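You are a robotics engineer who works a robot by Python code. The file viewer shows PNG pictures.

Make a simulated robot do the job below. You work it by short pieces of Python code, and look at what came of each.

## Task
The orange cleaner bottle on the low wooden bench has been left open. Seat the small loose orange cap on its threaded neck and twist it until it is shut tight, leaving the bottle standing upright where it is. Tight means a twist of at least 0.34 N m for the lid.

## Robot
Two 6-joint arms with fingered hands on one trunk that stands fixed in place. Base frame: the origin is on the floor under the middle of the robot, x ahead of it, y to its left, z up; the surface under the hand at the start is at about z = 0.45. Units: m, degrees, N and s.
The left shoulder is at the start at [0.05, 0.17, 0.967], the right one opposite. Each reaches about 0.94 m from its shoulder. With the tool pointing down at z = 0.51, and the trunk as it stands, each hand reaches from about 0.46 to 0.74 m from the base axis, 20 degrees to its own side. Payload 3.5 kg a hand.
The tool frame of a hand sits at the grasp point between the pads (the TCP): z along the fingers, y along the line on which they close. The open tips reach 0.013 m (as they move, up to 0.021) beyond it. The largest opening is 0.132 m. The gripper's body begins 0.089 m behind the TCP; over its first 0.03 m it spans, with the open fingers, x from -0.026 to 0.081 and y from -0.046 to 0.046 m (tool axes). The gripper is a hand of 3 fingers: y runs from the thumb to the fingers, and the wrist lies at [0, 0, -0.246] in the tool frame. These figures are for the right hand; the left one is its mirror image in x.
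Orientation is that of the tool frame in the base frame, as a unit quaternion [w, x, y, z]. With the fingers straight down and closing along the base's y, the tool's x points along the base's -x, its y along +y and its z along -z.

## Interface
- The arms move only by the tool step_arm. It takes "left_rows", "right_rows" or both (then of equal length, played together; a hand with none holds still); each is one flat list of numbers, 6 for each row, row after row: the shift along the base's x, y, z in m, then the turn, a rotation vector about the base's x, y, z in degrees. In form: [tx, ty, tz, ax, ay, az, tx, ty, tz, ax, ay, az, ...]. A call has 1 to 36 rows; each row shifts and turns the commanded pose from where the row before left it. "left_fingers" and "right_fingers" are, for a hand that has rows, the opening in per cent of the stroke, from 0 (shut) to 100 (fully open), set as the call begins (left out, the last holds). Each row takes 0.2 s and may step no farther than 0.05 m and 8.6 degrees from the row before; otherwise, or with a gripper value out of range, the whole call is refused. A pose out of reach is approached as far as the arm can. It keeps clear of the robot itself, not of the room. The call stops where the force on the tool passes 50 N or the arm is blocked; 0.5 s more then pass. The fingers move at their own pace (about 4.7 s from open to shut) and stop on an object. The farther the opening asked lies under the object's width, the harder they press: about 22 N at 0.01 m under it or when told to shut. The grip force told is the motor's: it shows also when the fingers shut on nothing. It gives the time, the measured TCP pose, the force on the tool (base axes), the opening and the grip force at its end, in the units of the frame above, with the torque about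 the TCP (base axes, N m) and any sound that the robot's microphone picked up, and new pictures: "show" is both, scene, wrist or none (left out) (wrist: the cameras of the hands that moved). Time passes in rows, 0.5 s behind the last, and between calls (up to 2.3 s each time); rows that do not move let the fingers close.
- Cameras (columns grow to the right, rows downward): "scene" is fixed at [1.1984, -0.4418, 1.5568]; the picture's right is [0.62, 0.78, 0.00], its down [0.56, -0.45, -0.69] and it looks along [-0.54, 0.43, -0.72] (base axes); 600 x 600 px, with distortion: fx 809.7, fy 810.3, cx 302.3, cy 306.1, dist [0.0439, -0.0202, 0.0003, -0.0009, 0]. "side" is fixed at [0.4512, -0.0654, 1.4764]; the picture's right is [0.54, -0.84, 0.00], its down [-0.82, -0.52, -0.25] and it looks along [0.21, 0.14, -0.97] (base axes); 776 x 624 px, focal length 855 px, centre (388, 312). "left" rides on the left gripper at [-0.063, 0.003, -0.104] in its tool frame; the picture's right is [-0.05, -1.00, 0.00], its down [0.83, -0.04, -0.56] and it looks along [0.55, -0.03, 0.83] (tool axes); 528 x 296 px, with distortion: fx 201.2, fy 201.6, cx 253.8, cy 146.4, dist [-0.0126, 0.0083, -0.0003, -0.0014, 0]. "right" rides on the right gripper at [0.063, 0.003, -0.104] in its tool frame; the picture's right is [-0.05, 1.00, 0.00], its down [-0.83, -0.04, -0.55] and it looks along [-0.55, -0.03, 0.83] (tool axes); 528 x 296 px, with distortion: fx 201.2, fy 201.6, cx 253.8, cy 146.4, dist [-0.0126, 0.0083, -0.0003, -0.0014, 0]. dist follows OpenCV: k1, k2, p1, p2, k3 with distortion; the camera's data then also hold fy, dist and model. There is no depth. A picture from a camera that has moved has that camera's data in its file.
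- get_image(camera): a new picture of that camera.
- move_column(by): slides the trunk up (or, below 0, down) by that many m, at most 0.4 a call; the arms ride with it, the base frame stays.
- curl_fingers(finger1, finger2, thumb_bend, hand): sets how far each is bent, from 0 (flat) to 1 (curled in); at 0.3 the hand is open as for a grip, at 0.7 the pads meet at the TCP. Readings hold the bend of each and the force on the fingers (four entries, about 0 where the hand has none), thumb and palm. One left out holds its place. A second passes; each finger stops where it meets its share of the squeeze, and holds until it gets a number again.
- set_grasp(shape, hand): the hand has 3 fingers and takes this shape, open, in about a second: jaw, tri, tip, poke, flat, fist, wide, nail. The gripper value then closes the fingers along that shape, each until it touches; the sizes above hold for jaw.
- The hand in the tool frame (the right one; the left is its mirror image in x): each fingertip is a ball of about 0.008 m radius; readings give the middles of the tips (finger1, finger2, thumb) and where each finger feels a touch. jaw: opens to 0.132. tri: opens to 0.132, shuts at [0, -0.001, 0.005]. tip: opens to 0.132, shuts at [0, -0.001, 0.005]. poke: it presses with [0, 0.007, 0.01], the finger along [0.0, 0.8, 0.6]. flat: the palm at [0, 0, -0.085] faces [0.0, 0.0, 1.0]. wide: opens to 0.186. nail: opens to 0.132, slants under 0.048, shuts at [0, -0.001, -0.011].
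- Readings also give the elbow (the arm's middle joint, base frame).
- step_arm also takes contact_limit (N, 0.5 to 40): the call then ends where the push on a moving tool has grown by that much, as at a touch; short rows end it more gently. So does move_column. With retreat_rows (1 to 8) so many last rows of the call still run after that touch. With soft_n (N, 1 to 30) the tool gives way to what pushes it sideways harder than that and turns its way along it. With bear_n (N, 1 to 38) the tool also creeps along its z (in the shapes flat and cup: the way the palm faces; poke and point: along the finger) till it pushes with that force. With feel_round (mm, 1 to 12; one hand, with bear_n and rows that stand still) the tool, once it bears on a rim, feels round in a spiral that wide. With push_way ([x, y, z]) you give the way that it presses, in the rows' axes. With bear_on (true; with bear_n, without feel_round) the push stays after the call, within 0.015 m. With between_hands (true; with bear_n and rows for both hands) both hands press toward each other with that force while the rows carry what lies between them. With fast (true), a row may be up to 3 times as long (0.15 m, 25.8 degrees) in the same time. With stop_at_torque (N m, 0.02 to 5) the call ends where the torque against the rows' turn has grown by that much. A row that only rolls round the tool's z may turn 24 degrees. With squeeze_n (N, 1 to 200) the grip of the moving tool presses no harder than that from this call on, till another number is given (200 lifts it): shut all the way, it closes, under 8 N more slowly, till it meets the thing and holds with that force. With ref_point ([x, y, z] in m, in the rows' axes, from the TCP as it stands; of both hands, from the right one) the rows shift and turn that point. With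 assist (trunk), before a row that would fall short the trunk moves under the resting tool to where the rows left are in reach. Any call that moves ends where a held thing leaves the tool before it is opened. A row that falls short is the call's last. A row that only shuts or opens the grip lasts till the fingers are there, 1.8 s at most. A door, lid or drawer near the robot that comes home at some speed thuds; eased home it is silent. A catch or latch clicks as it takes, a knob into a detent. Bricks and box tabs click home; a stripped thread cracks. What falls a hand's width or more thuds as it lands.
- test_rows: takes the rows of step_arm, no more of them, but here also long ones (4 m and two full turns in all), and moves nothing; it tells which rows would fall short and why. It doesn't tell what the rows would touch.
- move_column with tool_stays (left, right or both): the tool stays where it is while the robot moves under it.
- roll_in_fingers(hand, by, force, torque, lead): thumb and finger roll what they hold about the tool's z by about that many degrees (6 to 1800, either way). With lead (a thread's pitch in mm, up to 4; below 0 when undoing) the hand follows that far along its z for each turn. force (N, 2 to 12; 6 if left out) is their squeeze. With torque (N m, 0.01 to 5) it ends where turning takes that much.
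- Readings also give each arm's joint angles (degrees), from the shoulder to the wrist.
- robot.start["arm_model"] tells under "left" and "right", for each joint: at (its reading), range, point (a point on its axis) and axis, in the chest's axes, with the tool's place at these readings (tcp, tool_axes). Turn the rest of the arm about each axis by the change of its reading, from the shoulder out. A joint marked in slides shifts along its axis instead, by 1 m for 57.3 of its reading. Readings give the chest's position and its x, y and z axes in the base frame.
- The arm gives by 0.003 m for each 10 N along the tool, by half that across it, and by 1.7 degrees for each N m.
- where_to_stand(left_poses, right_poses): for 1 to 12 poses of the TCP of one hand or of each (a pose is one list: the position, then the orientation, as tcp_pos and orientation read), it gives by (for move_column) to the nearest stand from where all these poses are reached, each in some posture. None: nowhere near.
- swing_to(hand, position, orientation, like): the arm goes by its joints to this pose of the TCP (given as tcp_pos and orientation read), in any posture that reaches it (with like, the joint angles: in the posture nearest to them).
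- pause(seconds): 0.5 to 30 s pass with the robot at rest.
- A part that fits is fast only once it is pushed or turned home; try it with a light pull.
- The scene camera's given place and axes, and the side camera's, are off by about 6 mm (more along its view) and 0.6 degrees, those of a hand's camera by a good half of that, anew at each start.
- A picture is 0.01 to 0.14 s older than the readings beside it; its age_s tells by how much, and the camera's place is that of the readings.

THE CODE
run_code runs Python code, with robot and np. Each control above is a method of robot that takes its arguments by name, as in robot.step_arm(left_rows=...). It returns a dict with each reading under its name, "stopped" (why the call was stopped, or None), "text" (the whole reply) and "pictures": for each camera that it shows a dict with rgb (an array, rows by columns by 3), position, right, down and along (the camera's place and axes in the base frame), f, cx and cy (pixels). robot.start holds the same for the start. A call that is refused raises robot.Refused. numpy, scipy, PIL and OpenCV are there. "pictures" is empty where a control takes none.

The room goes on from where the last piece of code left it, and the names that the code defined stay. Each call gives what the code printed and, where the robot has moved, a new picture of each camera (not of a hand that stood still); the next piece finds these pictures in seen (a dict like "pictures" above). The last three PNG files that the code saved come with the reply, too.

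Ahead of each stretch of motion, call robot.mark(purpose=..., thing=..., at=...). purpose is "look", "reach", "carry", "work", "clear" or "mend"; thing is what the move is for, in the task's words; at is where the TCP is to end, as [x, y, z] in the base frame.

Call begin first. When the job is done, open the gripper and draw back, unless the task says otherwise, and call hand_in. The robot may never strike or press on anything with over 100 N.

Request:
begin()

```text
The code runs in /workdir/runs/start0.
time: 0.0
left_tcp_pos: [0.6038, 0.3017, 0.9043]
left_orientation: [0.0, -0.001, 1.0, 0.0]
left_force: [0.9, 0.6, 0.3]
left_ft_torque: [0.0, -0.03, 0.01]
left_opening: 0.1319
left_gripper_force: 0.0
left_shape: jaw
left_bend: [0.3, 0.3, 0.3]
left_finger forces: [0.0, 0.0, 0.0, 0.1, 0.1, 0.0]
left_fingertips: [[-0.0125, 0.0748, 0.0047], [0.0122, 0.0738, 0.0043], [-0.0002, -0.0745, 0.004]]
left_joint angles: [13.4, 108.1, 0.0, 10.2, 0.0, -108.1, 76.6]
left_elbow: [0.5102, 0.283, 1.1201]
right_tcp_pos: [0.6365, -0.2186, 0.8396]
right_orientation: [0.001, 0.001, 1.0, 0.0]
right_force: [-0.3, -0.4, -1.0]
right_ft_torque: [0.0, -0.01, 0.01]
right_opening: 0.1318
right_gripper_force: 0.0
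right_shape: jaw
right_bend: [0.3, 0.3, 0.3]
right_finger forces: [0.1, 0.1, 0.0, 0.0, 0.0, 0.1]
right_fingertips: [[0.0121, 0.0739, 0.0046], [-0.0115, 0.0745, 0.0046], [-0.0001, -0.0745, 0.0038]]
right_joint angles: [4.7, 101.6, 0.0, 10.3, 0.0, -101.6, -94.7]
right_elbow: [0.5409, -0.2105, 1.0665]
trunk travel left (down, up): [-0.452, 0.258]
chest position: [-0.0002, -0.0008, 0.9658]
chest axes: [[1.0, -0.0002, -0.0003], [0.0002, 1.0, -0.0001], [0.0003, 0.0001, 1.0]]
at 0 s; pictures: scene, right, left, side
```

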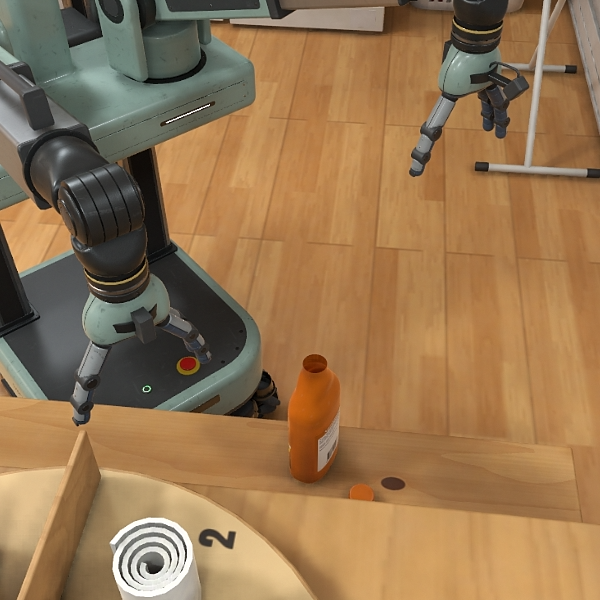

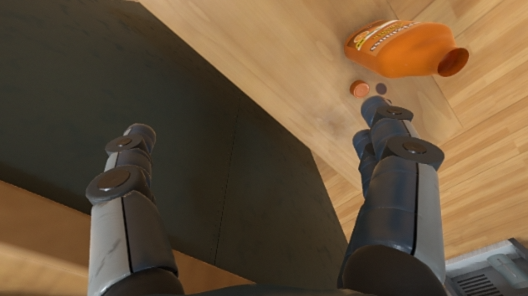

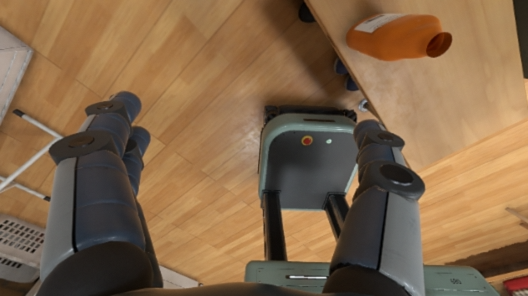

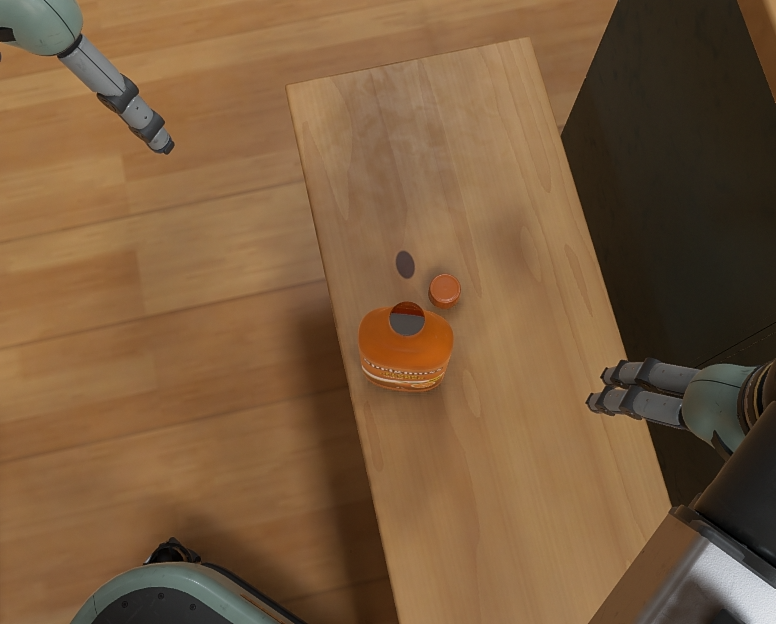

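```python
import numpy as np, cv2, json
from PIL import Image
S=robot.start
print(S.keys())
print(S['arm_model'])
P=S['pictures']
for k,v in P.items():
    print(k,{a:(b if a!='rgb' else b.shape) for a,b in v.items()})
def crop(p,box,s,name):
    im=Image.fromarray(np.asarray(p['rgb']).astype('uint8')).crop(box)
    im=im.resize((im.width*s,im.height*s),Image.BICUBIC); im.save(name)
crop(P['scene'],(270,340,420,520),6,'a.png')
crop(P['side'],(340,240,480,400),6,'b.png')
crop(P['right'],(330,0,490,120),6,'c.png')
```

```text
dict_keys(['stopped', 'text', 'time', 'left_tcp_pos', 'left_orientation', 'left_force', 'left_ft_torque', 'left_opening', 'left_gripper_force', 'left_shape', 'left_bend', 'left_finger forces', 'left_fingertips', 'left_joint angles', 'left_elbow', 'right_tcp_pos', 'right_orientation', 'right_force', 'right_ft_torque', 'right_opening', 'right_gripper_force', 'right_shape', 'right_bend', 'right_finger forces', 'right_fingertips', 'right_joint angles', 'right_elbow', 'trunk travel left (down, up)', 'chest position', 'chest axes', 'pictures', 'arm_model'])
{'left': {'at': [13.42, 108.06, 0.01, 10.24, 0.0, -108.06, 76.57], 'range': [[-107.0, 107.0], [38.0, 138.0], [0.0, 0.0], [0.0, 16.0], [-164.0, 164.0], [-115.0, 115.0], [-172.0, 172.0]], 'point': [[0.0498, 0.1699, -0.1293], [0.0497, 0.1699, 0.0007], [0.3271, 0.2361, 0.0938], [0.5109, 0.2799, 0.1555], [0.5109, 0.2799, 0.1555], [0.6034, 0.302, 0.1865], [0.6034, 0.302, 0.1215]], 'axis': [[-0.0003, -0.0001, 1.0], [0.2321, -0.9727, 0.0], [0.0, 0.0, 0.0], [0.9247, 0.2206, 0.3103], [-0.9247, -0.2206, -0.3103], [0.2321, -0.9727, -0.0001], [-0.0002, -0.0001, 1.0]], 'slides': [False, False, False, True, False, False, False], 'tcp': [0.6034, 0.302, -0.0598], 'tool_axes': [[-1.0, 0.0002, -0.0002], [0.0002, 1.0, 0.0001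], [0.0002, 0.0001, -1.0]]}, 'right': {'at': [4.73, 101.56, 0.0, 10.28, 0.0, -101.56, -94.72], 'range': [[-107.0, 107.0], [38.0, 138.0], [0.0, 0.0], [0.0, 16.0], [-164.0, 164.0], [-115.0, 115.0], [-172.0, 172.0]], 'point': [[0.0498, -0.1701, -0.1293], [0.0497, -0.1701, 0.0007], [0.3426, -0.1943, 0.0609], [0.5373, -0.2105, 0.1009], [0.5373, -0.2105, 0.1009], [0.635, -0.2185, 0.121], [0.635, -0.2185, 0.056]], 'axis': [[0.0003, 0.0001, -1.0], [-0.0825, -0.9966, -0.0001], [0.0, 0.0, 0.0], [0.9763, -0.0808, 0.2006], [0.9763, -0.0808, 0.2006], [-0.0825, -0.9966, 0.0], [0.0002, 0.0, -1.0]], 'slides': [False, False, False, True, False, False, False], 'tcp': [0.635, -0.2185, -0.1254], 'tool_axes': [[-1.0, 0.0002, -0.0002], [0.0002, 1.0, 0.0], [0.0002, 0.0, -1.0]]}}
scene {'position': array([ 1.1984, -0.4418,  1.5568]), 'right': array([0.6221, 0.783 , 0.    ]), 'down': array([ 0.5636, -0.4477, -0.6942]), 'along': array([-0.5436,  0.4318, -0.7198]), 'f': 809.7, 'cx': 302.3, 'cy': 306.1, 'fy': 810.3, 'dist': array([ 0.0439, -0.0202,  0.0003, -0.0009,  0.    ]), 'model': 'radial', 'age_s': 0.035, 'rgb': (600, 600, 3)}
right {'position': array([ 0.5718, -0.2167,  0.9427]), 'right': array([ 5.110e-02,  9.987e-01, -7.000e-04]), 'down': array([ 0.8309, -0.0421,  0.5548]), 'along': array([ 0.554 , -0.0289, -0.832 ]), 'f': 201.2, 'cx': 253.8, 'cy': 146.4, 'fy': 201.6, 'dist': array([-0.0126,  0.0083, -0.0003, -0.0014,  0.    ]), 'model': 'radial', 'age_s': 0.018, 'rgb': (296, 528, 3)}
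left {'position': array([0.6666, 0.3056, 1.0093]), 'right': array([ 5.230e-02, -9.987e-01, -7.000e-04]), 'down': array([-0.83  , -0.0438,  0.5561]), 'along': array([-0.5554, -0.0286, -0.8312]), 'f': 201.2, 'cx': 253.8, 'cy': 146.4, 'fy': 201.6, 'dist': array([-0.0126,  0.0083, -0.0003, -0.0014,  0.    ]), 'model': 'radial', 'age_s': 0.039, 'rgb': (296, 528, 3)}
side {'position': array([ 0.4512, -0.0654,  1.4764]), 'right': array([ 0.536 , -0.8442,  0.    ]), 'down': array([-0.8167, -0.5186, -0.2533]), 'along': array([ 0.2138,  0.1358, -0.9674]), 'f': 855.1, 'cx': 388.0, 'cy': 312.0, 'age_s': 0.031, 'rgb': (624, 776, 3)}
at 0 s; pictures: a.png, b.png, c.png
```

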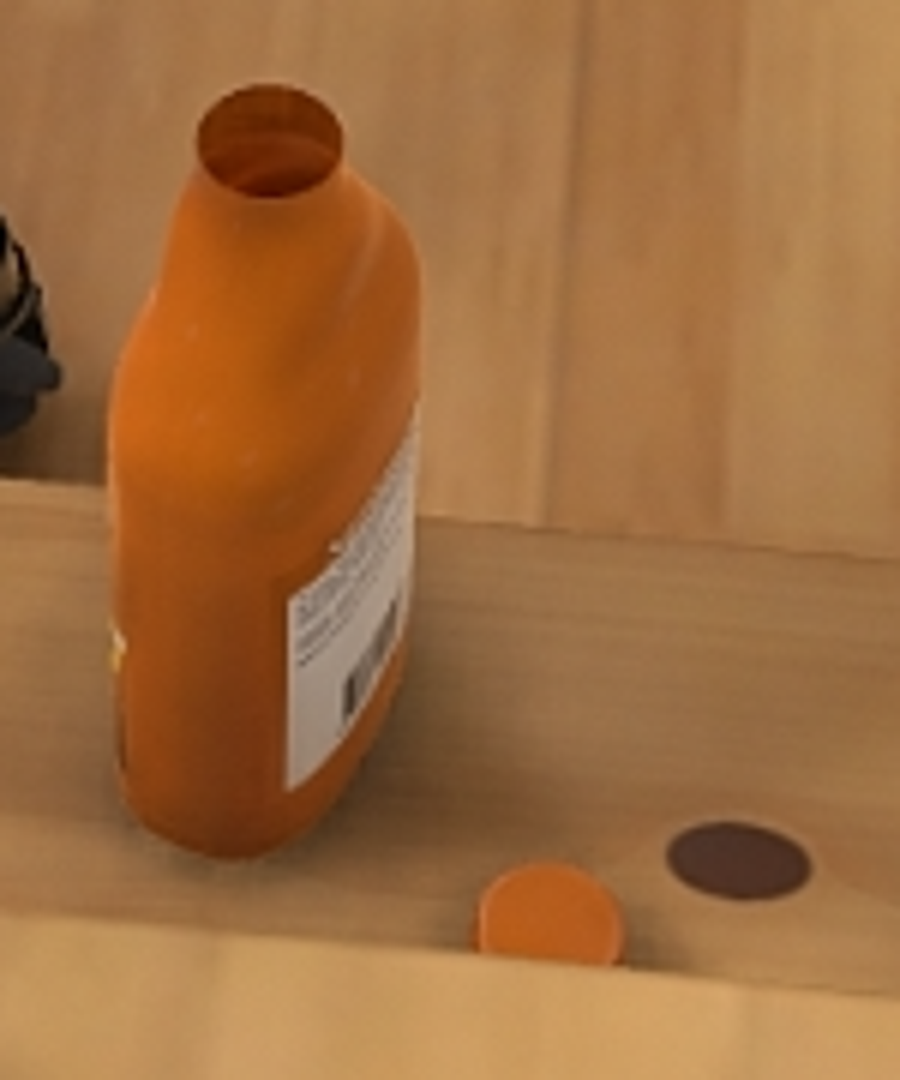

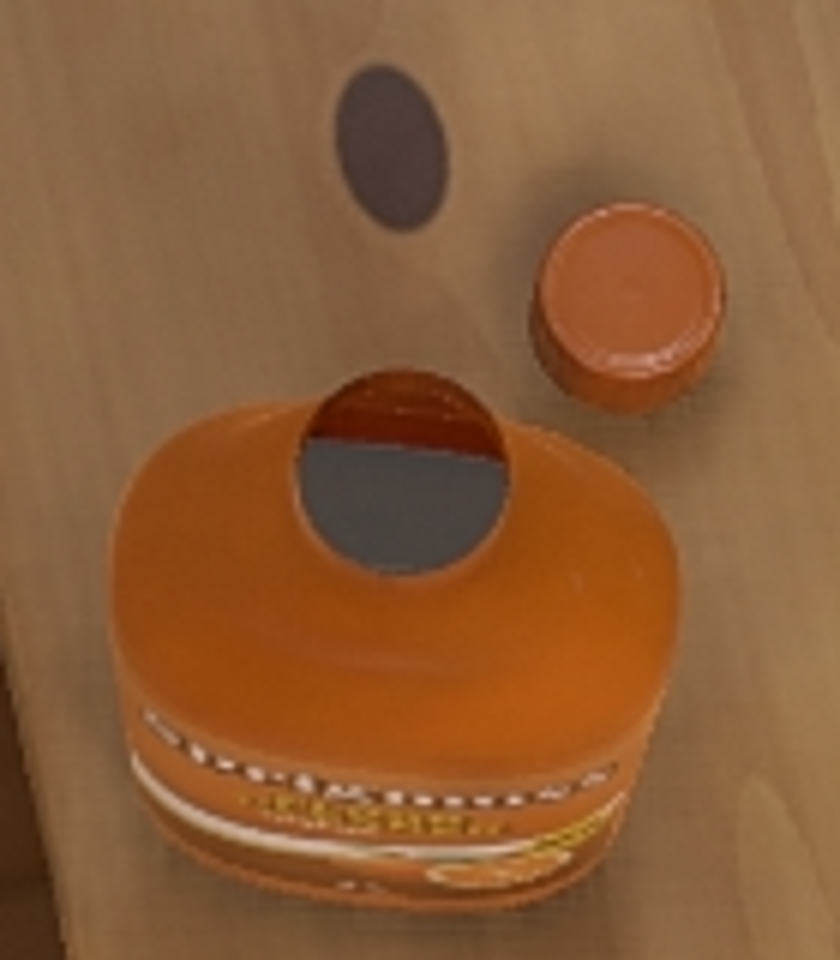

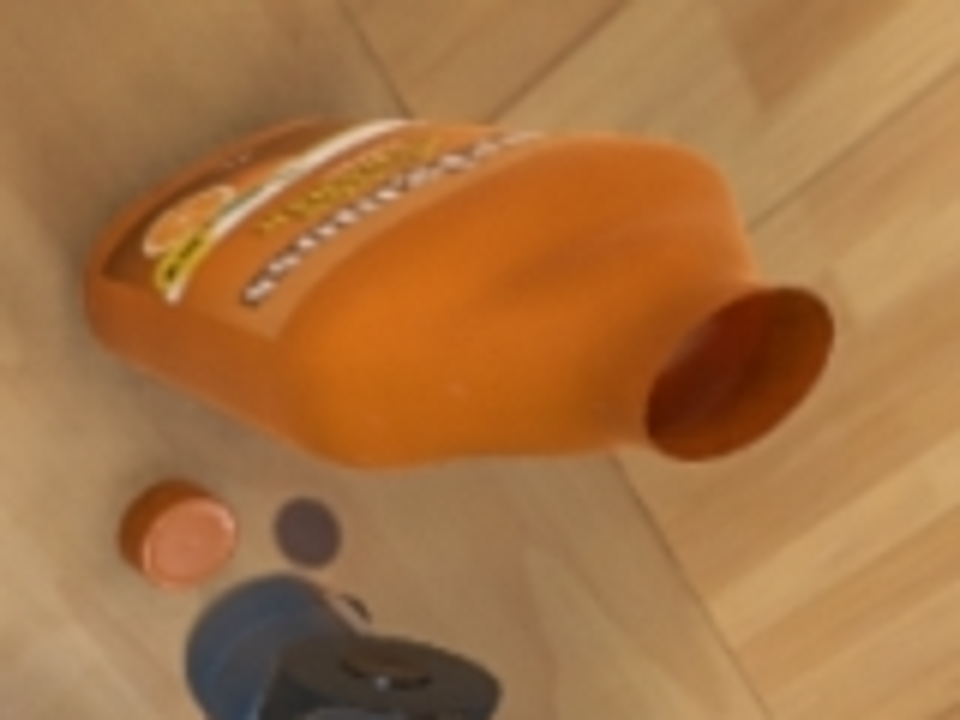

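```python
def K(p): return np.array([[p['f'],0,p['cx']],[0,p.get('fy',p['f']),p['cy']],[0,0,1.]])
def Rc(p): return np.array([p['right'],p['down'],p['along']])
def ray(p,uv):
    d=np.array(p.get('dist',np.zeros(5)),float)
    n=cv2.undistortPoints(np.array([[uv]],float),K(p),d)[0,0]
    v=Rc(p).T@np.array([n[0],n[1],1]); return np.array(p['position']),v/np.linalg.norm(v)
def proj(p,X):
    X=np.atleast_2d(np.array(X,float)); c=(X-p['position'])@Rc(p).T
    uv,_=cv2.projectPoints(c,np.zeros(3),np.zeros(3),K(p),np.array(p.get('dist',np.zeros(5)),float))
    return uv[:,0]
def tri(obs):
    A=np.zeros((3,3));b=np.zeros(3)
    for p,uv in obs:
        o,v=ray(p,uv);M=np.eye(3)-np.outer(v,v);A+=M;b+=M@o
    X=np.linalg.solve(A,b)
    return X,[np.round(proj(p,X)[0]-uv,1) for p,uv in obs]
def onz(p,uv,z):
    o,v=ray(p,uv);return o+v*(z-o[2])/v[2]
np.set_printoptions(precision=4,suppress=True)
def cp(box,s,x,y): return (box[0]+(x+.5)/s-.5,box[1]+(y+.5)/s-.5)
crop(P['left'],(330,0,490,100),6,'a.png')
nk=dict(scene=cp((270,340),6,270,140),side=cp((340,240),6,403,472),right=cp((330,0),6,740,374),left=(438.7,44.5))
print(tri([(P[k],v) for k,v in nk.items()]))
print(tri([(P[k],nk[k]) for k in ('scene','side')]))
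print(tri([(P[k],nk[k]) for k in ('right','left')]))
cap=dict(scene=cp((270,340),6,550,922),side=cp((340,240),6,630,290),right=cp((330,0),6,186,542))
print(tri([(P[k],v) for k,v in cap.items()]))
print(tri([(P[k],cap[k]) for k in ('scene','side')]))
sp=dict(scene=cp((270,340),6,738,860),side=cp((340,240),6,392,147),right=cp((330,0),6,307,532))
print(tri([(P[k],v) for k,v in sp.items()]))
print(tri([(P[k],sp[k]) for k in ('scene','side')]))
print(tri([(P['scene'],(572,447)),(P['side'],(287,86))]))
for uv in [(287,86),(528,38),(400,622),(670,505)]: print(onz(P['side'],uv,.45))
```

```text
(array([0.6356, 0.0284, 0.6779]), [array([0.5, 1.7]), array([ 1.6, -3.1]), array([0.3, 0.4]), array([-2. ,  4.3])])
(array([0.6325, 0.0289, 0.678 ]), [array([-0.6,  0.2]), array([-0.5, -0.7])])
(array([0.6383, 0.0285, 0.6768]), [array([-1.5,  2.5]), array([-1.6,  2.1])])
(array([0.7399, 0.0354, 0.4625]), [array([-1.3,  0.8]), array([-0.2, -1.2]), array([ 0.6, -0.3])])
(array([0.7395, 0.036 , 0.4628]), [array([-1.1,  0.3]), array([-0.8, -1.2])])
(array([0.7466, 0.0972, 0.4388]), [array([-1.1,  0.6]), array([-0.4, -1.4]), array([ 0.3, -0.2])])
(array([0.7462, 0.0976, 0.4386]), [array([-1.1,  0.4]), array([-0.8, -1.2])])
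(array([0.8772, 0.3703, 0.437 ]), [array([-3.2,  1.5]), array([-2.2, -3.8])])
[0.8688 0.3593 0.45  ]
[1.1035 0.1243 0.45  ]
[ 0.3788 -0.1275  0.45  ]
[ 0.6578 -0.3255  0.45  ]
at 0 s; pictures: a.png
```

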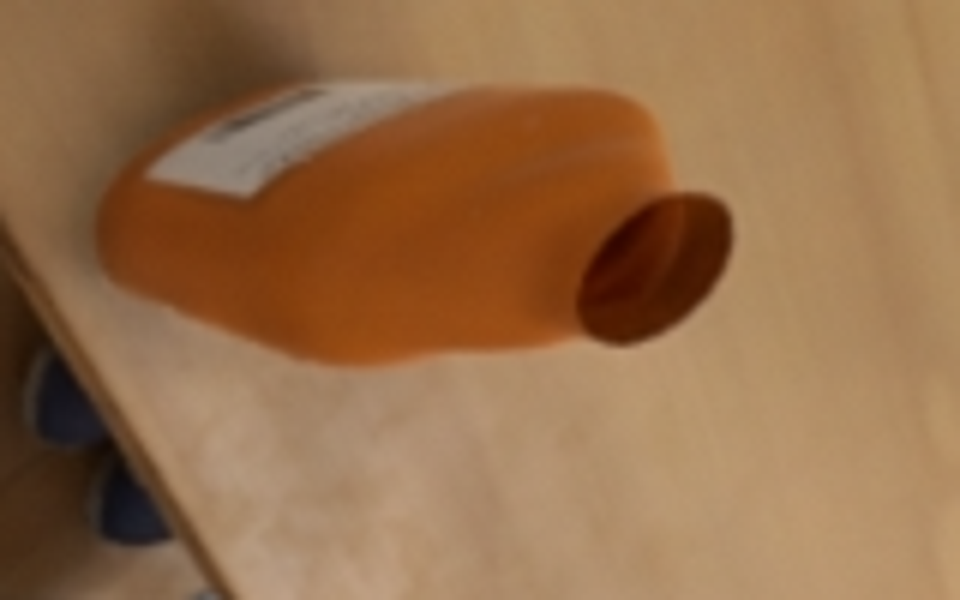

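```python
crop(P['scene'],(0,40,240,440),3,'a.png')
crop(P['scene'],(390,0,550,190),6,'b.png')
crop(P['side'],(570,330,776,624),4,'c.png')
def plane(p,a,b):
    o,v=ray(p,a);_,w=ray(p,b);n=np.cross(v,w);n/=np.linalg.norm(n);return n,n@o
n1,d1=plane(P['scene'],(240,490),(599,525))
for uv in [(737,2),(775,105)]:
    o,v=ray(P['side'],uv);t=(d1-n1@o)/(n1@v);print('counter edge',o+t*v)
print(onz(P['side'],(562,135),0))
print(proj(P['scene'],[[0.6365,-0.2186,0.8396+.246],[0.5409,-0.2105,1.0665]]))
```

```text
counter edge [ 0.9694 -0.0802  0.8537]
counter edge [ 0.9013 -0.1485  0.8529]
[1.245  0.0498 0.    ]
[[110.6129 207.9128]
 [ 73.3386 171.7086]]
at 0 s; pictures: a.png, b.png, c.png
```

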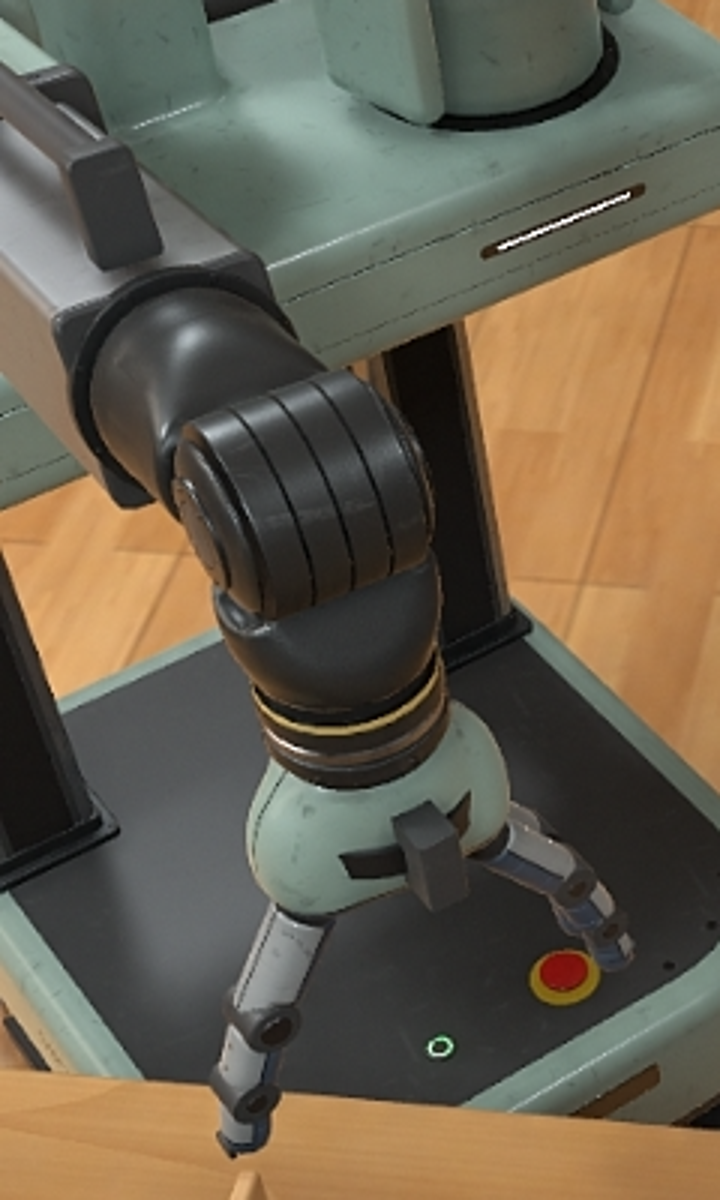

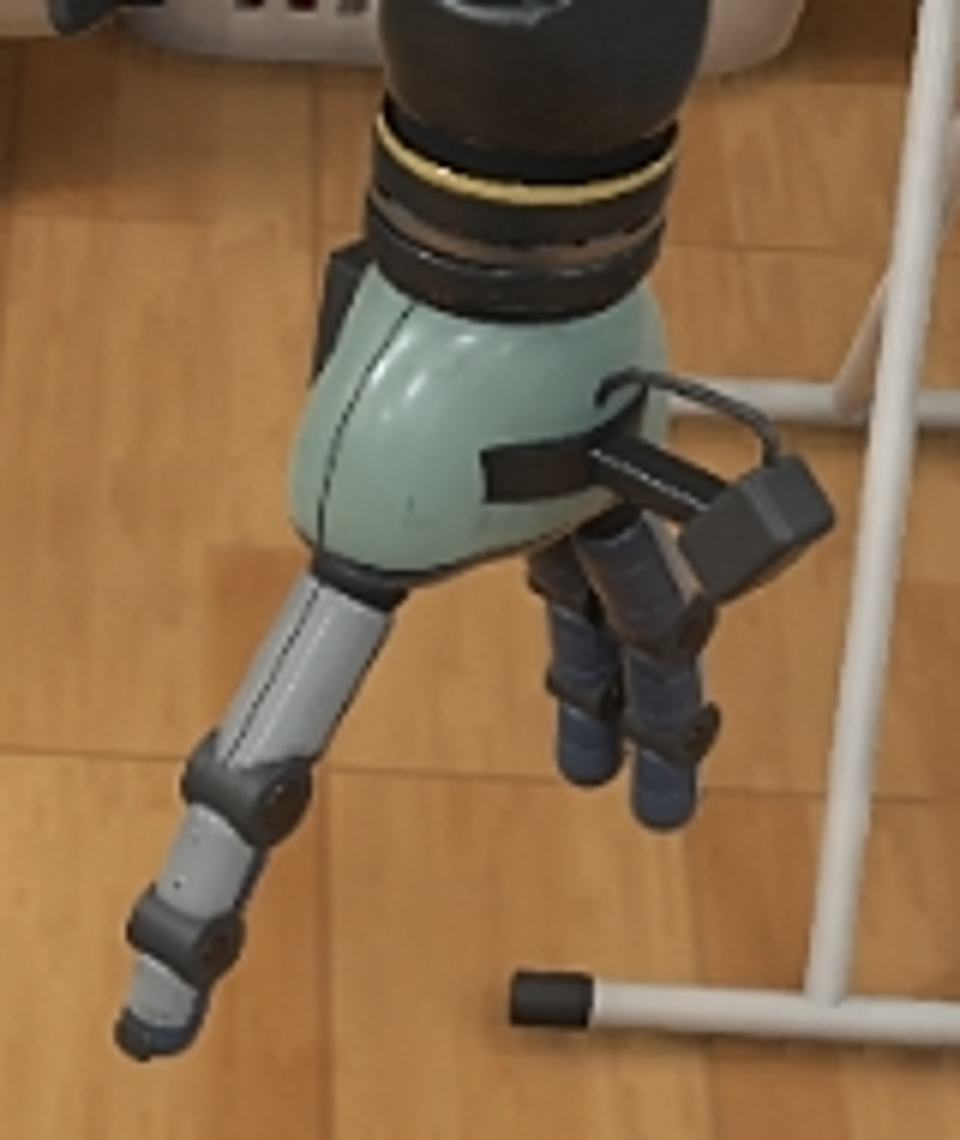

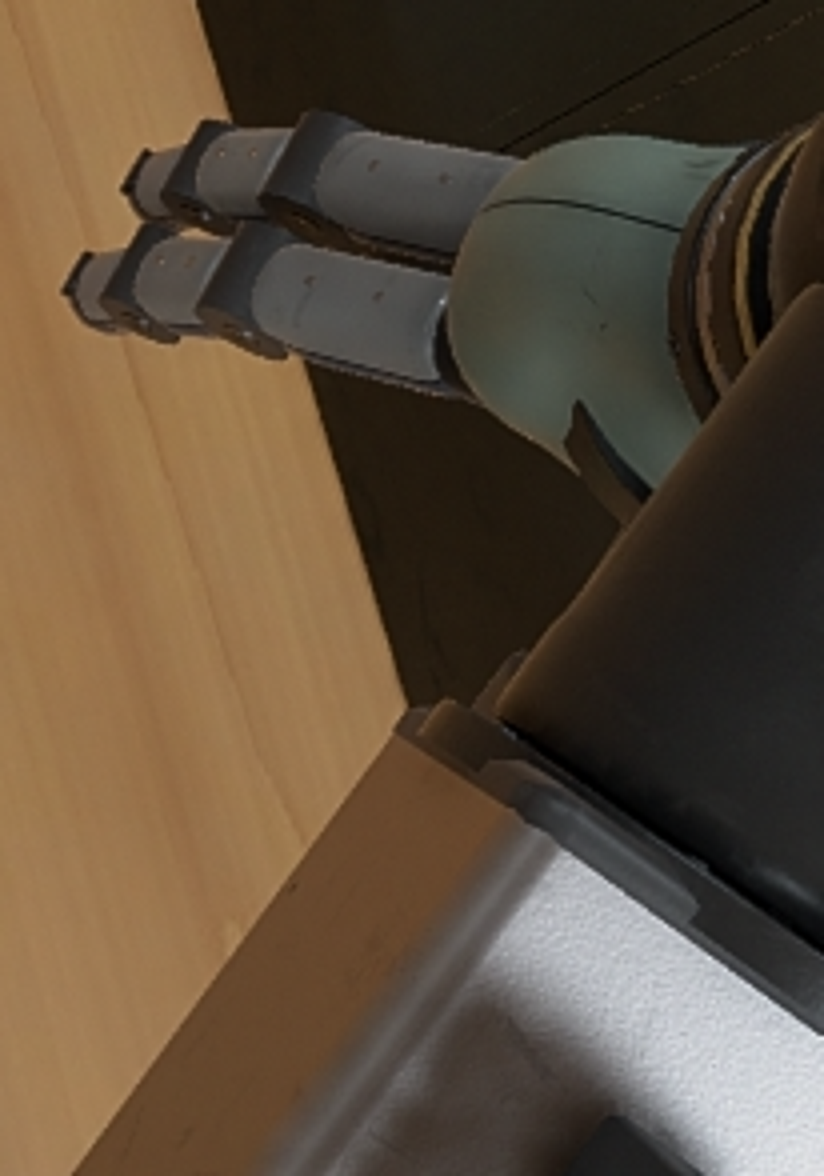

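```python
from scipy.spatial.transform import Rotation as Rot
from scipy.optimize import least_squares
from PIL import ImageDraw
def Rq(q): return Rot.from_quat([q[1],q[2],q[3],q[0]])
def qR(R):
    q=R.as_quat(); return [float(q[3]),float(q[0]),float(q[1]),float(q[2])]
def tips(r,h): return np.array(r[h+'_tcp_pos'])+Rq(r[h+'_orientation']).apply(np.array(r[h+'_fingertips']))
def circ(c,r,n=48):
    t=np.linspace(0,2*np.pi,n); return np.array(c)+r*np.c_[np.cos(t),np.sin(t),0*t]
def over(p,box,s,curves=(),balls=(),name=None,gain=1):
    a=np.clip(np.asarray(p['rgb']).astype(float)*gain,0,255).astype('uint8')
    im=Image.fromarray(a).crop(box)
    im=im.resize((im.width*s,im.height*s),Image.BICUBIC); d=ImageDraw.Draw(im)
    def T(uv): return [tuple(x) for x in (uv-np.array(box[:2])+.5)*s-.5]
    for c in curves: d.line(T(proj(p,c)),fill=(0,255,255),width=1)
    for c,r in balls:
        v=c-p['position'];v/=np.linalg.norm(v);a=np.cross(v,[0.3,.5,.1]);a/=np.linalg.norm(a);b=np.cross(v,a)
        t=np.linspace(0,2*np.pi,40)[:,None]
        d.line(T(proj(p,c+r*(np.cos(t)*a+np.sin(t)*b))),fill=(0,255,0),width=1)
    if name: im.save(name)
    return im
def sheet(ims,name,cols=3):
    w=max(i.width for i in ims);h=max(i.height for i in ims);rows=(len(ims)+cols-1)//cols
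    o=Image.new('RGB',(w*cols,h*rows))
    for k,i in enumerate(ims): o.paste(i,((k%cols)*w,(k//cols)*h))
    o.save(name)
TL,TR=tips(S,'left'),tips(S,'right')
ims=[]
for cam,X in [('scene',TL[:2]),('scene',TL[2:]),('scene',TR[:2]),('scene',TR[2:]),('side',TL[2:]),('side',TR[:2])]:
    uv=proj(P[cam],X);c=uv.mean(0).round().astype(int);print(cam,uv)
    ims.append(over(P[cam],(c[0]-28,c[1]-28,c[0]+28,c[1]+28),8,balls=[(x,.008) for x in X]))
sheet(ims,'a.png')
sheet([over(P['left'],(40,60,460,200),3,balls=[(x,.008) for x in TL]),over(P['right'],(40,60,460,200),3,balls=[(x,.008) for x in TR])],'b.png',1)
```

```text
scene [[500.2881 136.5504]
 [486.71   128.7714]]
scene [[417.5487 172.372 ]]
scene [[197.2787 343.8404]
 [208.8251 355.4895]]
scene [[ 88.9112 413.4666]]
side [[163.9136 134.4909]]
side [[599.3177 393.9714]
 [613.6539 367.6578]]
at 0 s; pictures: a.png, b.png
```

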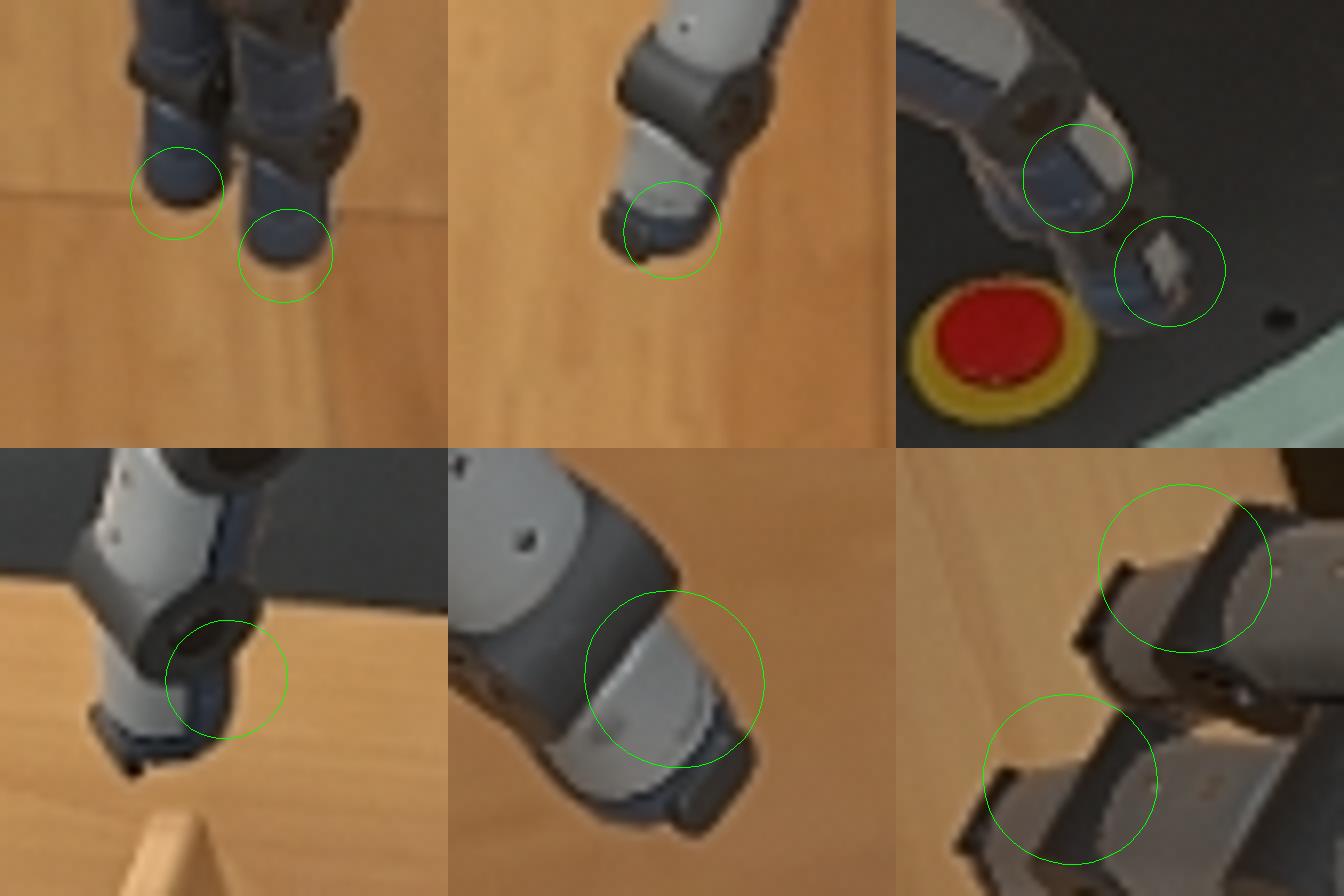

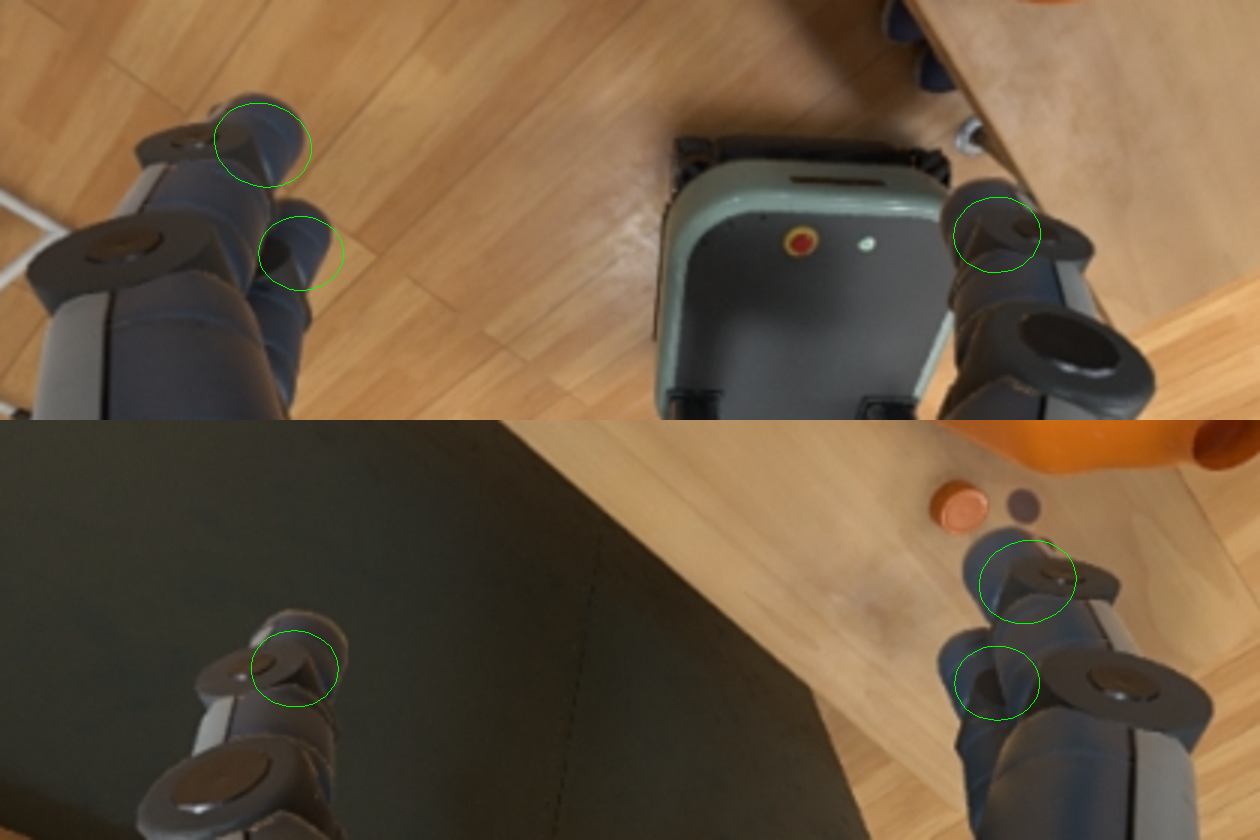

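```python
CAMS=['scene','side','left','right']
def corr(p,e):
    R=Rc(p); U,_,Vt=np.linalg.svd(R); R=U@Vt
    R2=Rot.from_rotvec(e[3:]).as_matrix()@R
    q=dict(p); q['position']=np.array(p['position'])+R.T@e[:3]; q['right'],q['down'],q['along']=R2
    return q
known=[] # cam, pic, X, zaxis, uv, sigma
zd=np.array([0,0,-1.])
for cam,X,d,s in [('scene',TL[0],(-.3,-3.6),1),('scene',TL[1],(.9,-3.1),1),('scene',TL[2],(-.5,-2.1),1),('scene',TR[1],(-4.6,1.4),1),('scene',TR[0],(-6,1.5),1),('scene',TR[2],(-6.8,3.2),1),
   ('side',TL[2],(-1.1,8.2),1.5),('side',TR[0],(-1.9,8.9),1.5),('side',TR[1],(-1.9,9.2),1.5),
   ('left',TL[0],(-2,-3),1.2),('left',TL[1],(-3.7,-5.7),1.2),('left',TL[2],(-4,-6),1.2),('right',TR[2],(2.7,-6.7),1.2),('right',TR[0],(-5.3,-4),1.2),('right',TR[1],(-5.7,-5.3),1.2)]:
    known.append((cam,P[cam],X,zd,proj(P[cam],X)[0]+d,s))
nk['left']=cp((330,0),6,655,269)
pts={'neck':[(k,P[k],v,.5) for k,v in nk.items()],'cap':[(k,P[k],v,.6) for k,v in cap.items()],'spot':[(k,P[k],v,.5) for k,v in sp.items()],
     'corner':[('scene',P['scene'],(572,447),2),('side',P['side'],(287,86),2)]}
def BA():
    global E,X3,dz
    names=list(pts)
    x0=np.r_[np.zeros(25),np.concatenate([tri([(p,uv) for _,p,uv,_ in pts[n]])[0] for n in names])]
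    def f(x):
        e={c:x[6*i:6*i+6] for i,c in enumerate(CAMS)};r=[[x[24]/.004]]
        for c in CAMS:
            s=1 if c in('scene','side') else .55
            r.append(e[c]/(s*np.array([.004,.004,.007,.007,.007,.007])))
        for c,p,X,z,uv,s in known: r.append((proj(corr(p,e[c]),X+z*x[24])[0]-uv)/s)
        for j,n in enumerate(names):
            for c,p,uv,s in pts[n]: r.append((proj(corr(p,e[c]),x[25+3*j:28+3*j])[0]-uv)/s)
        return np.concatenate(r)
    o=least_squares(f,x0,x_scale=.001);x=o.x;sd=np.sqrt(np.diag(np.linalg.inv(o.jac.T@o.jac)))
    E={c:x[6*i:6*i+6] for i,c in enumerate(CAMS)};X3={n:x[25+3*j:28+3*j] for j,n in enumerate(names)};dz=x[24]
    print('cost',2*o.cost,len(o.fun)-len(x),'dz',dz,'max',np.abs(o.fun).max())
    for c in CAMS: print(c,E[c][:3]*1000,np.degrees(E[c][3:]))
    for j,n in enumerate(names): print(n,X3[n],sd[25+3*j:28+3*j])
BA()
C={c:corr(P[c],E[c]) for c in CAMS}
N=X3['neck'];zb=X3['spot'][2]
def sup(z,a,b,ang=-62,n=2.8,k=48):
    t=np.linspace(0,2*np.pi,k);u=a*np.sign(np.cos(t))*np.abs(np.cos(t))**(2/n);v=b*np.sign(np.sin(t))*np.abs(np.sin(t))**(2/n)
    c,s=np.cos(np.radians(ang)),np.sin(np.radians(ang))
    return np.c_[N[0]+c*u-s*v,N[1]+s*u+c*v,z+0*t]
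cur=[circ(N,.017),circ(X3['cap'],.019),circ([*X3['cap'][:2],zb],.019),sup(zb+.005,.05,.03),sup(.52,.05,.03),sup(.595,.05,.03),sup(.64,.032,.022)]
sheet([over(C['scene'],(270,340,400,520),5,cur),over(C['side'],(340,240,480,400),5,cur)],'a.png',2)
sheet([over(C['right'],(330,0,490,110),6,cur),over(C['left'],(330,0,490,100),6,cur)],'b.png',1)
```

```text
cost 32.85351367646432 42 dz 0.0028271185044943044 max 2.5036032004077535
scene [ 4.2698 -1.8577 17.5252] [ 0.2076  0.0472 -0.1323]
side [ 1.2075 -4.0468  2.058 ] [-0.1217 -0.0084  0.1395]
left [2.367  1.2088 1.7958] [ 0.1977  0.1636 -0.1704]
right [ 0.4382  1.6049 -1.9299] [ 0.2812 -0.1536 -0.1171]
neck [0.6373 0.0298 0.6808] [0.0006 0.0007 0.0021]
cap [0.743  0.0362 0.4692] [0.0011 0.0013 0.0034]
spot [0.7496 0.0973 0.4453] [0.0012 0.0014 0.0035]
corner [0.8785 0.367  0.4423] [0.0026 0.0043 0.007 ]
at 0 s; pictures: a.png, b.png
```

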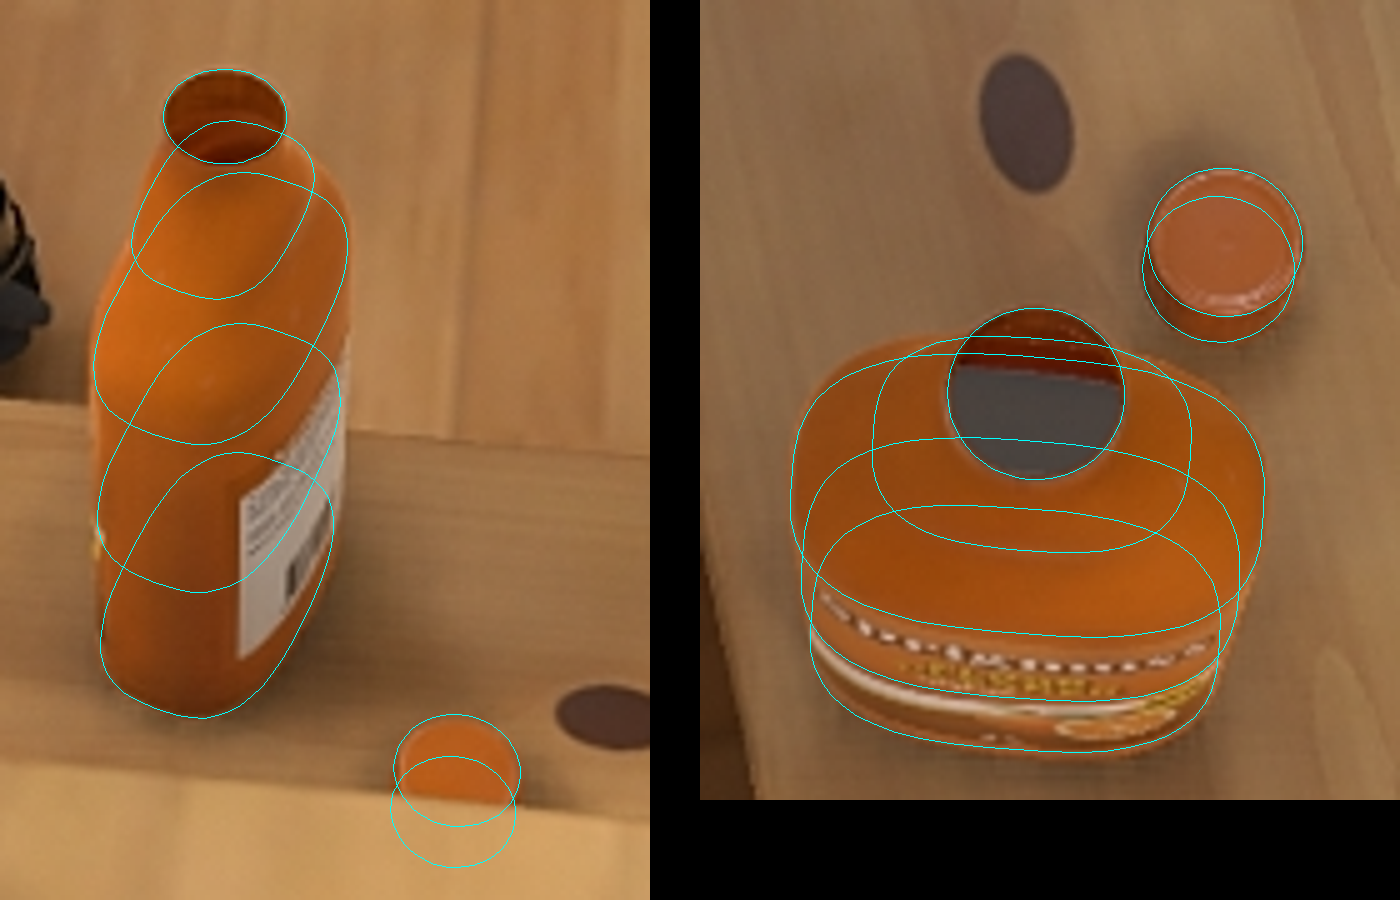

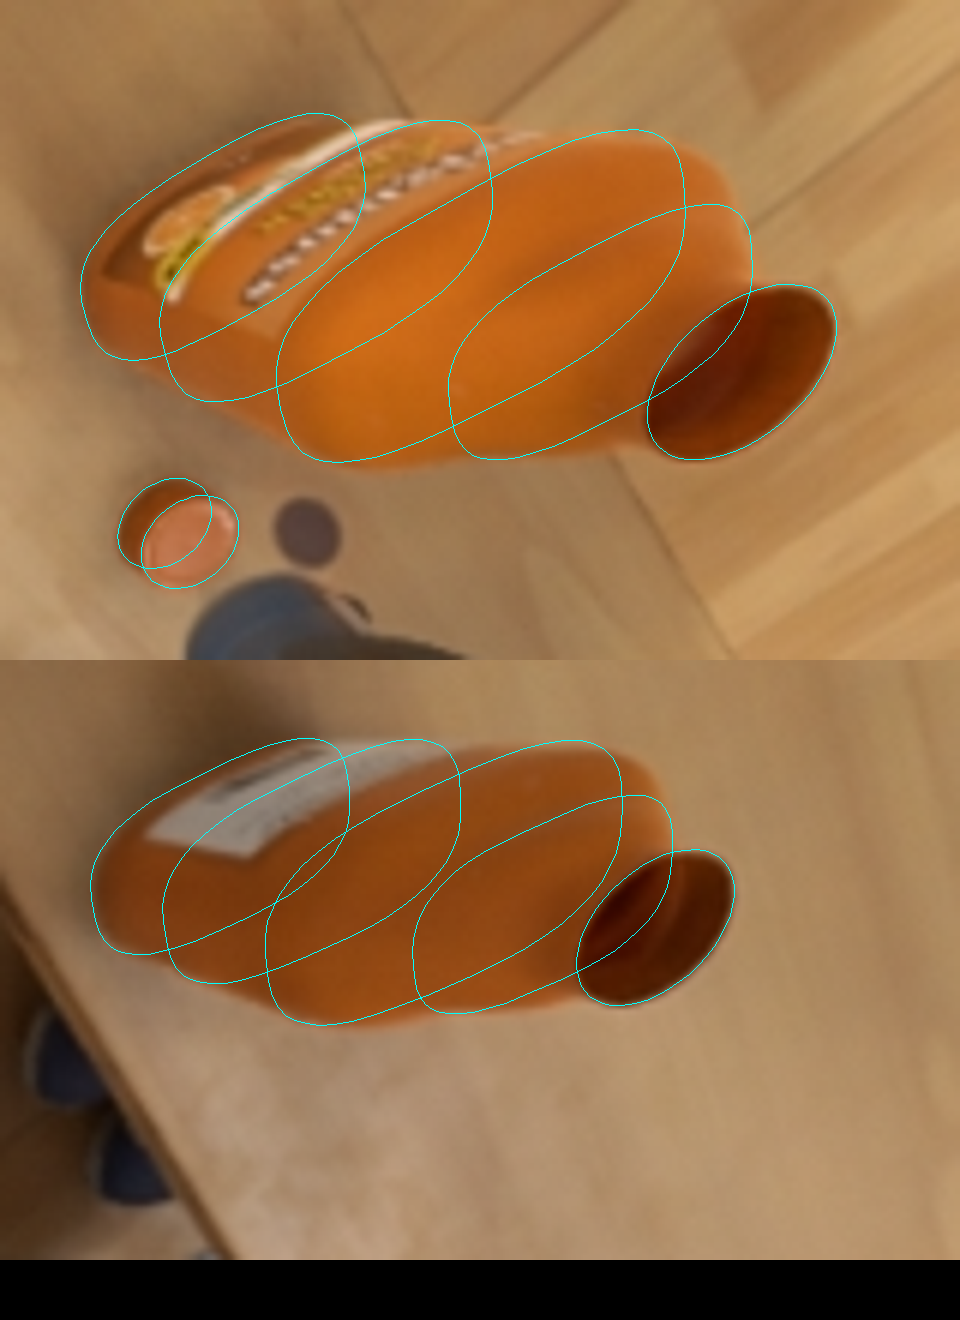

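```python
from scipy.spatial import cKDTree
prof=np.array([[.445,.049,.031],[.603,.051,.033],[.62,.044,.029],[.64,.031,.024],[.665,.019,.019],[.683,.0175,.0175]])
BP=np.vstack([sup(z,np.interp(z,prof[:,0],prof[:,1]),np.interp(z,prof[:,0],prof[:,2]),n=np.interp(z,[.6,.66],[2.6,2]),k=90) for z in np.arange(.445,.684,.004)])
R0=Rot.from_matrix(np.diag([-1.,1,-1]))
def ori(yaw,tilt=0,az=0):
    d=np.array([np.cos(np.radians(az)),np.sin(np.radians(az)),0])
    return Rot.from_rotvec(np.cross([0,0,1],d)*np.radians(tilt))*Rot.from_euler('z',yaw,degrees=True)*R0
def seg(Q,a,b,r):
    a=np.array(a,float);b=np.array(b,float);t=np.clip((Q-a)@(b-a)/((b-a)@(b-a)),0,1)
    return (np.linalg.norm(Q-a-t[:,None]*(b-a),axis=1)-r).min()
def box(Q,lo,hi,r=0):
    lo=np.array(lo)+r;hi=np.array(hi)-r
    return np.linalg.norm(np.maximum(0,np.maximum(lo-Q,Q-hi)),axis=1).min()-r
def clear(h,p,R,zs,op=.06,Pts=None):
    Pts=BP if Pts is None else Pts
    m=1 if h=='right' else -1
    Q=R.inv().apply(Pts-p);Q[:,0]*=m
    y=op/2+.008
    fing=min(seg(Q,[x,s*.036,-.09],[x,s*y,.01],.013) for x,s in[(.012,1),(-.012,1),(0,-1)])
    body=box(Q,[-.03,-.047,-.15],[.028,.047,-.085],.012)
    cam=box(Q,[.02,-.013,-.135],[.083,.015,-.095])
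    wr=seg(Q,[0,0,-.16],[0,0,-.246],.036)
    w=p+R.apply([0,0,-.246]);sh=np.array([.05,-.17*m,zs]);u=w-sh;L=np.linalg.norm(u);u/=L
    wr=min(wr,np.linalg.norm(Pts-w,axis=1).min()-.047)
    l=np.cross([0,0,1],u);l/=np.linalg.norm(l);F=(Pts-w)@np.array([u,l,np.cross(u,l)]).T
    fa=min(seg(F,[0,0,0],[-.1,0,0],.041),box(F,[-.6,-.045,-.045],[-.095,.045,.045]))
    return dict(fing=fing,body=body,cam=cam,wr=wr,fa=fa,L=L,pitch=np.degrees(np.arccos(u@R.apply([0,0,1]))))
def show(d): return ' '.join(f'{k}={v:.3f}' for k,v in d.items())
G=np.array([.743,.0362,.460])
for h,yaw,azs in[('right',72,(-90,-95,-100,-108)),('left',90,(80,90,100))]:
  for tilt in(15,20,24,28):
    for az in azs:
        R=ori(yaw,tilt,az);p=G-R.apply([0,0,.012])
        print(h,tilt,az,show(clear(h,p,R,.77)))
```

```text
right 15 -90 fing=0.015 body=0.016 cam=0.046 wr=0.035 fa=0.017 L=0.709 pitch=82.321
right 15 -95 fing=0.012 body=0.013 cam=0.044 wr=0.031 fa=0.018 L=0.704 pitch=80.990
right 15 -100 fing=0.010 body=0.010 cam=0.042 wr=0.027 fa=0.019 L=0.698 pitch=79.678
right 15 -108 fing=0.007 body=0.005 cam=0.037 wr=0.022 fa=0.021 L=0.690 pitch=77.647
right 20 -90 fing=0.014 body=0.017 cam=0.049 wr=0.037 fa=0.033 L=0.706 pitch=81.546
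right 20 -95 fing=0.012 body=0.014 cam=0.046 wr=0.032 fa=0.034 L=0.699 pitch=79.759
right 20 -100 fing=0.009 body=0.011 cam=0.043 wr=0.028 fa=0.035 L=0.691 pitch=77.986
right 20 -108 fing=0.005 body=0.005 cam=0.038 wr=0.020 fa=0.037 L=0.680 pitch=75.212
right 24 -90 fing=0.014 body=0.019 cam=0.051 wr=0.040 fa=0.044 L=0.704 pitch=81.091
right 24 -95 fing=0.012 body=0.016 cam=0.048 wr=0.035 fa=0.044 L=0.695 pitch=78.947
right 24 -100 fing=0.009 body=0.012 cam=0.044 wr=0.029 fa=0.046 L=0.687 pitch=76.804
right 24 -108 fing=0.004 body=0.005 cam=0.038 wr=0.020 fa=0.048 L=0.673 pitch=73.423
right 28 -90 fing=0.014 body=0.022 cam=0.054 wr=0.044 fa=0.052 L=0.703 pitch=80.790
right 28 -95 fing=0.012 body=0.017 cam=0.050 wr=0.038 fa=0.053 L=0.693 pitch=78.297
right 28 -100 fing=0.009 body=0.013 cam=0.046 wr=0.032 fa=0.055 L=0.683 pitch=75.790
right 28 -108 fing=0.004 body=0.005 cam=0.039 wr=0.022 fa=0.059 L=0.667 pitch=71.799
left 15 80 fing=0.018 body=0.031 cam=0.077 wr=0.058 fa=0.020 L=0.710 pitch=86.417
left 15 90 fing=0.017 body=0.027 cam=0.073 wr=0.051 fa=0.020 L=0.699 pitch=83.751
left 15 100 fing=0.017 body=0.022 cam=0.068 wr=0.044 fa=0.020 L=0.687 pitch=81.073
left 20 80 fing=0.018 body=0.037 cam=0.082 wr=0.066 fa=0.035 L=0.713 pitch=87.009
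left 20 90 fing=0.018 body=0.031 cam=0.077 wr=0.057 fa=0.035 L=0.698 pitch=83.494
left 20 100 fing=0.017 body=0.024 cam=0.071 wr=0.048 fa=0.035 L=0.683 pitch=79.916
left 24 80 fing=0.018 body=0.041 cam=0.086 wr=0.072 fa=0.046 L=0.716 pitch=87.610
left 24 90 fing=0.018 body=0.034 cam=0.080 wr=0.062 fa=0.046 L=0.698 pitch=83.446
left 24 100 fing=0.017 body=0.027 cam=0.074 wr=0.051 fa=0.045 L=0.680 pitch=79.165
left 28 80 fing=0.018 body=0.046 cam=0.091 wr=0.078 fa=0.054 L=0.719 pitch=88.320
left 28 90 fing=0.018 body=0.038 cam=0.084 wr=0.067 fa=0.054 L=0.698 pitch=83.540
left 28 100 fing=0.017 body=0.029 cam=0.076 wr=0.055 fa=0.053 L=0.677 pitch=78.580
at 0 s; pictures: none, as the robot has not moved
```

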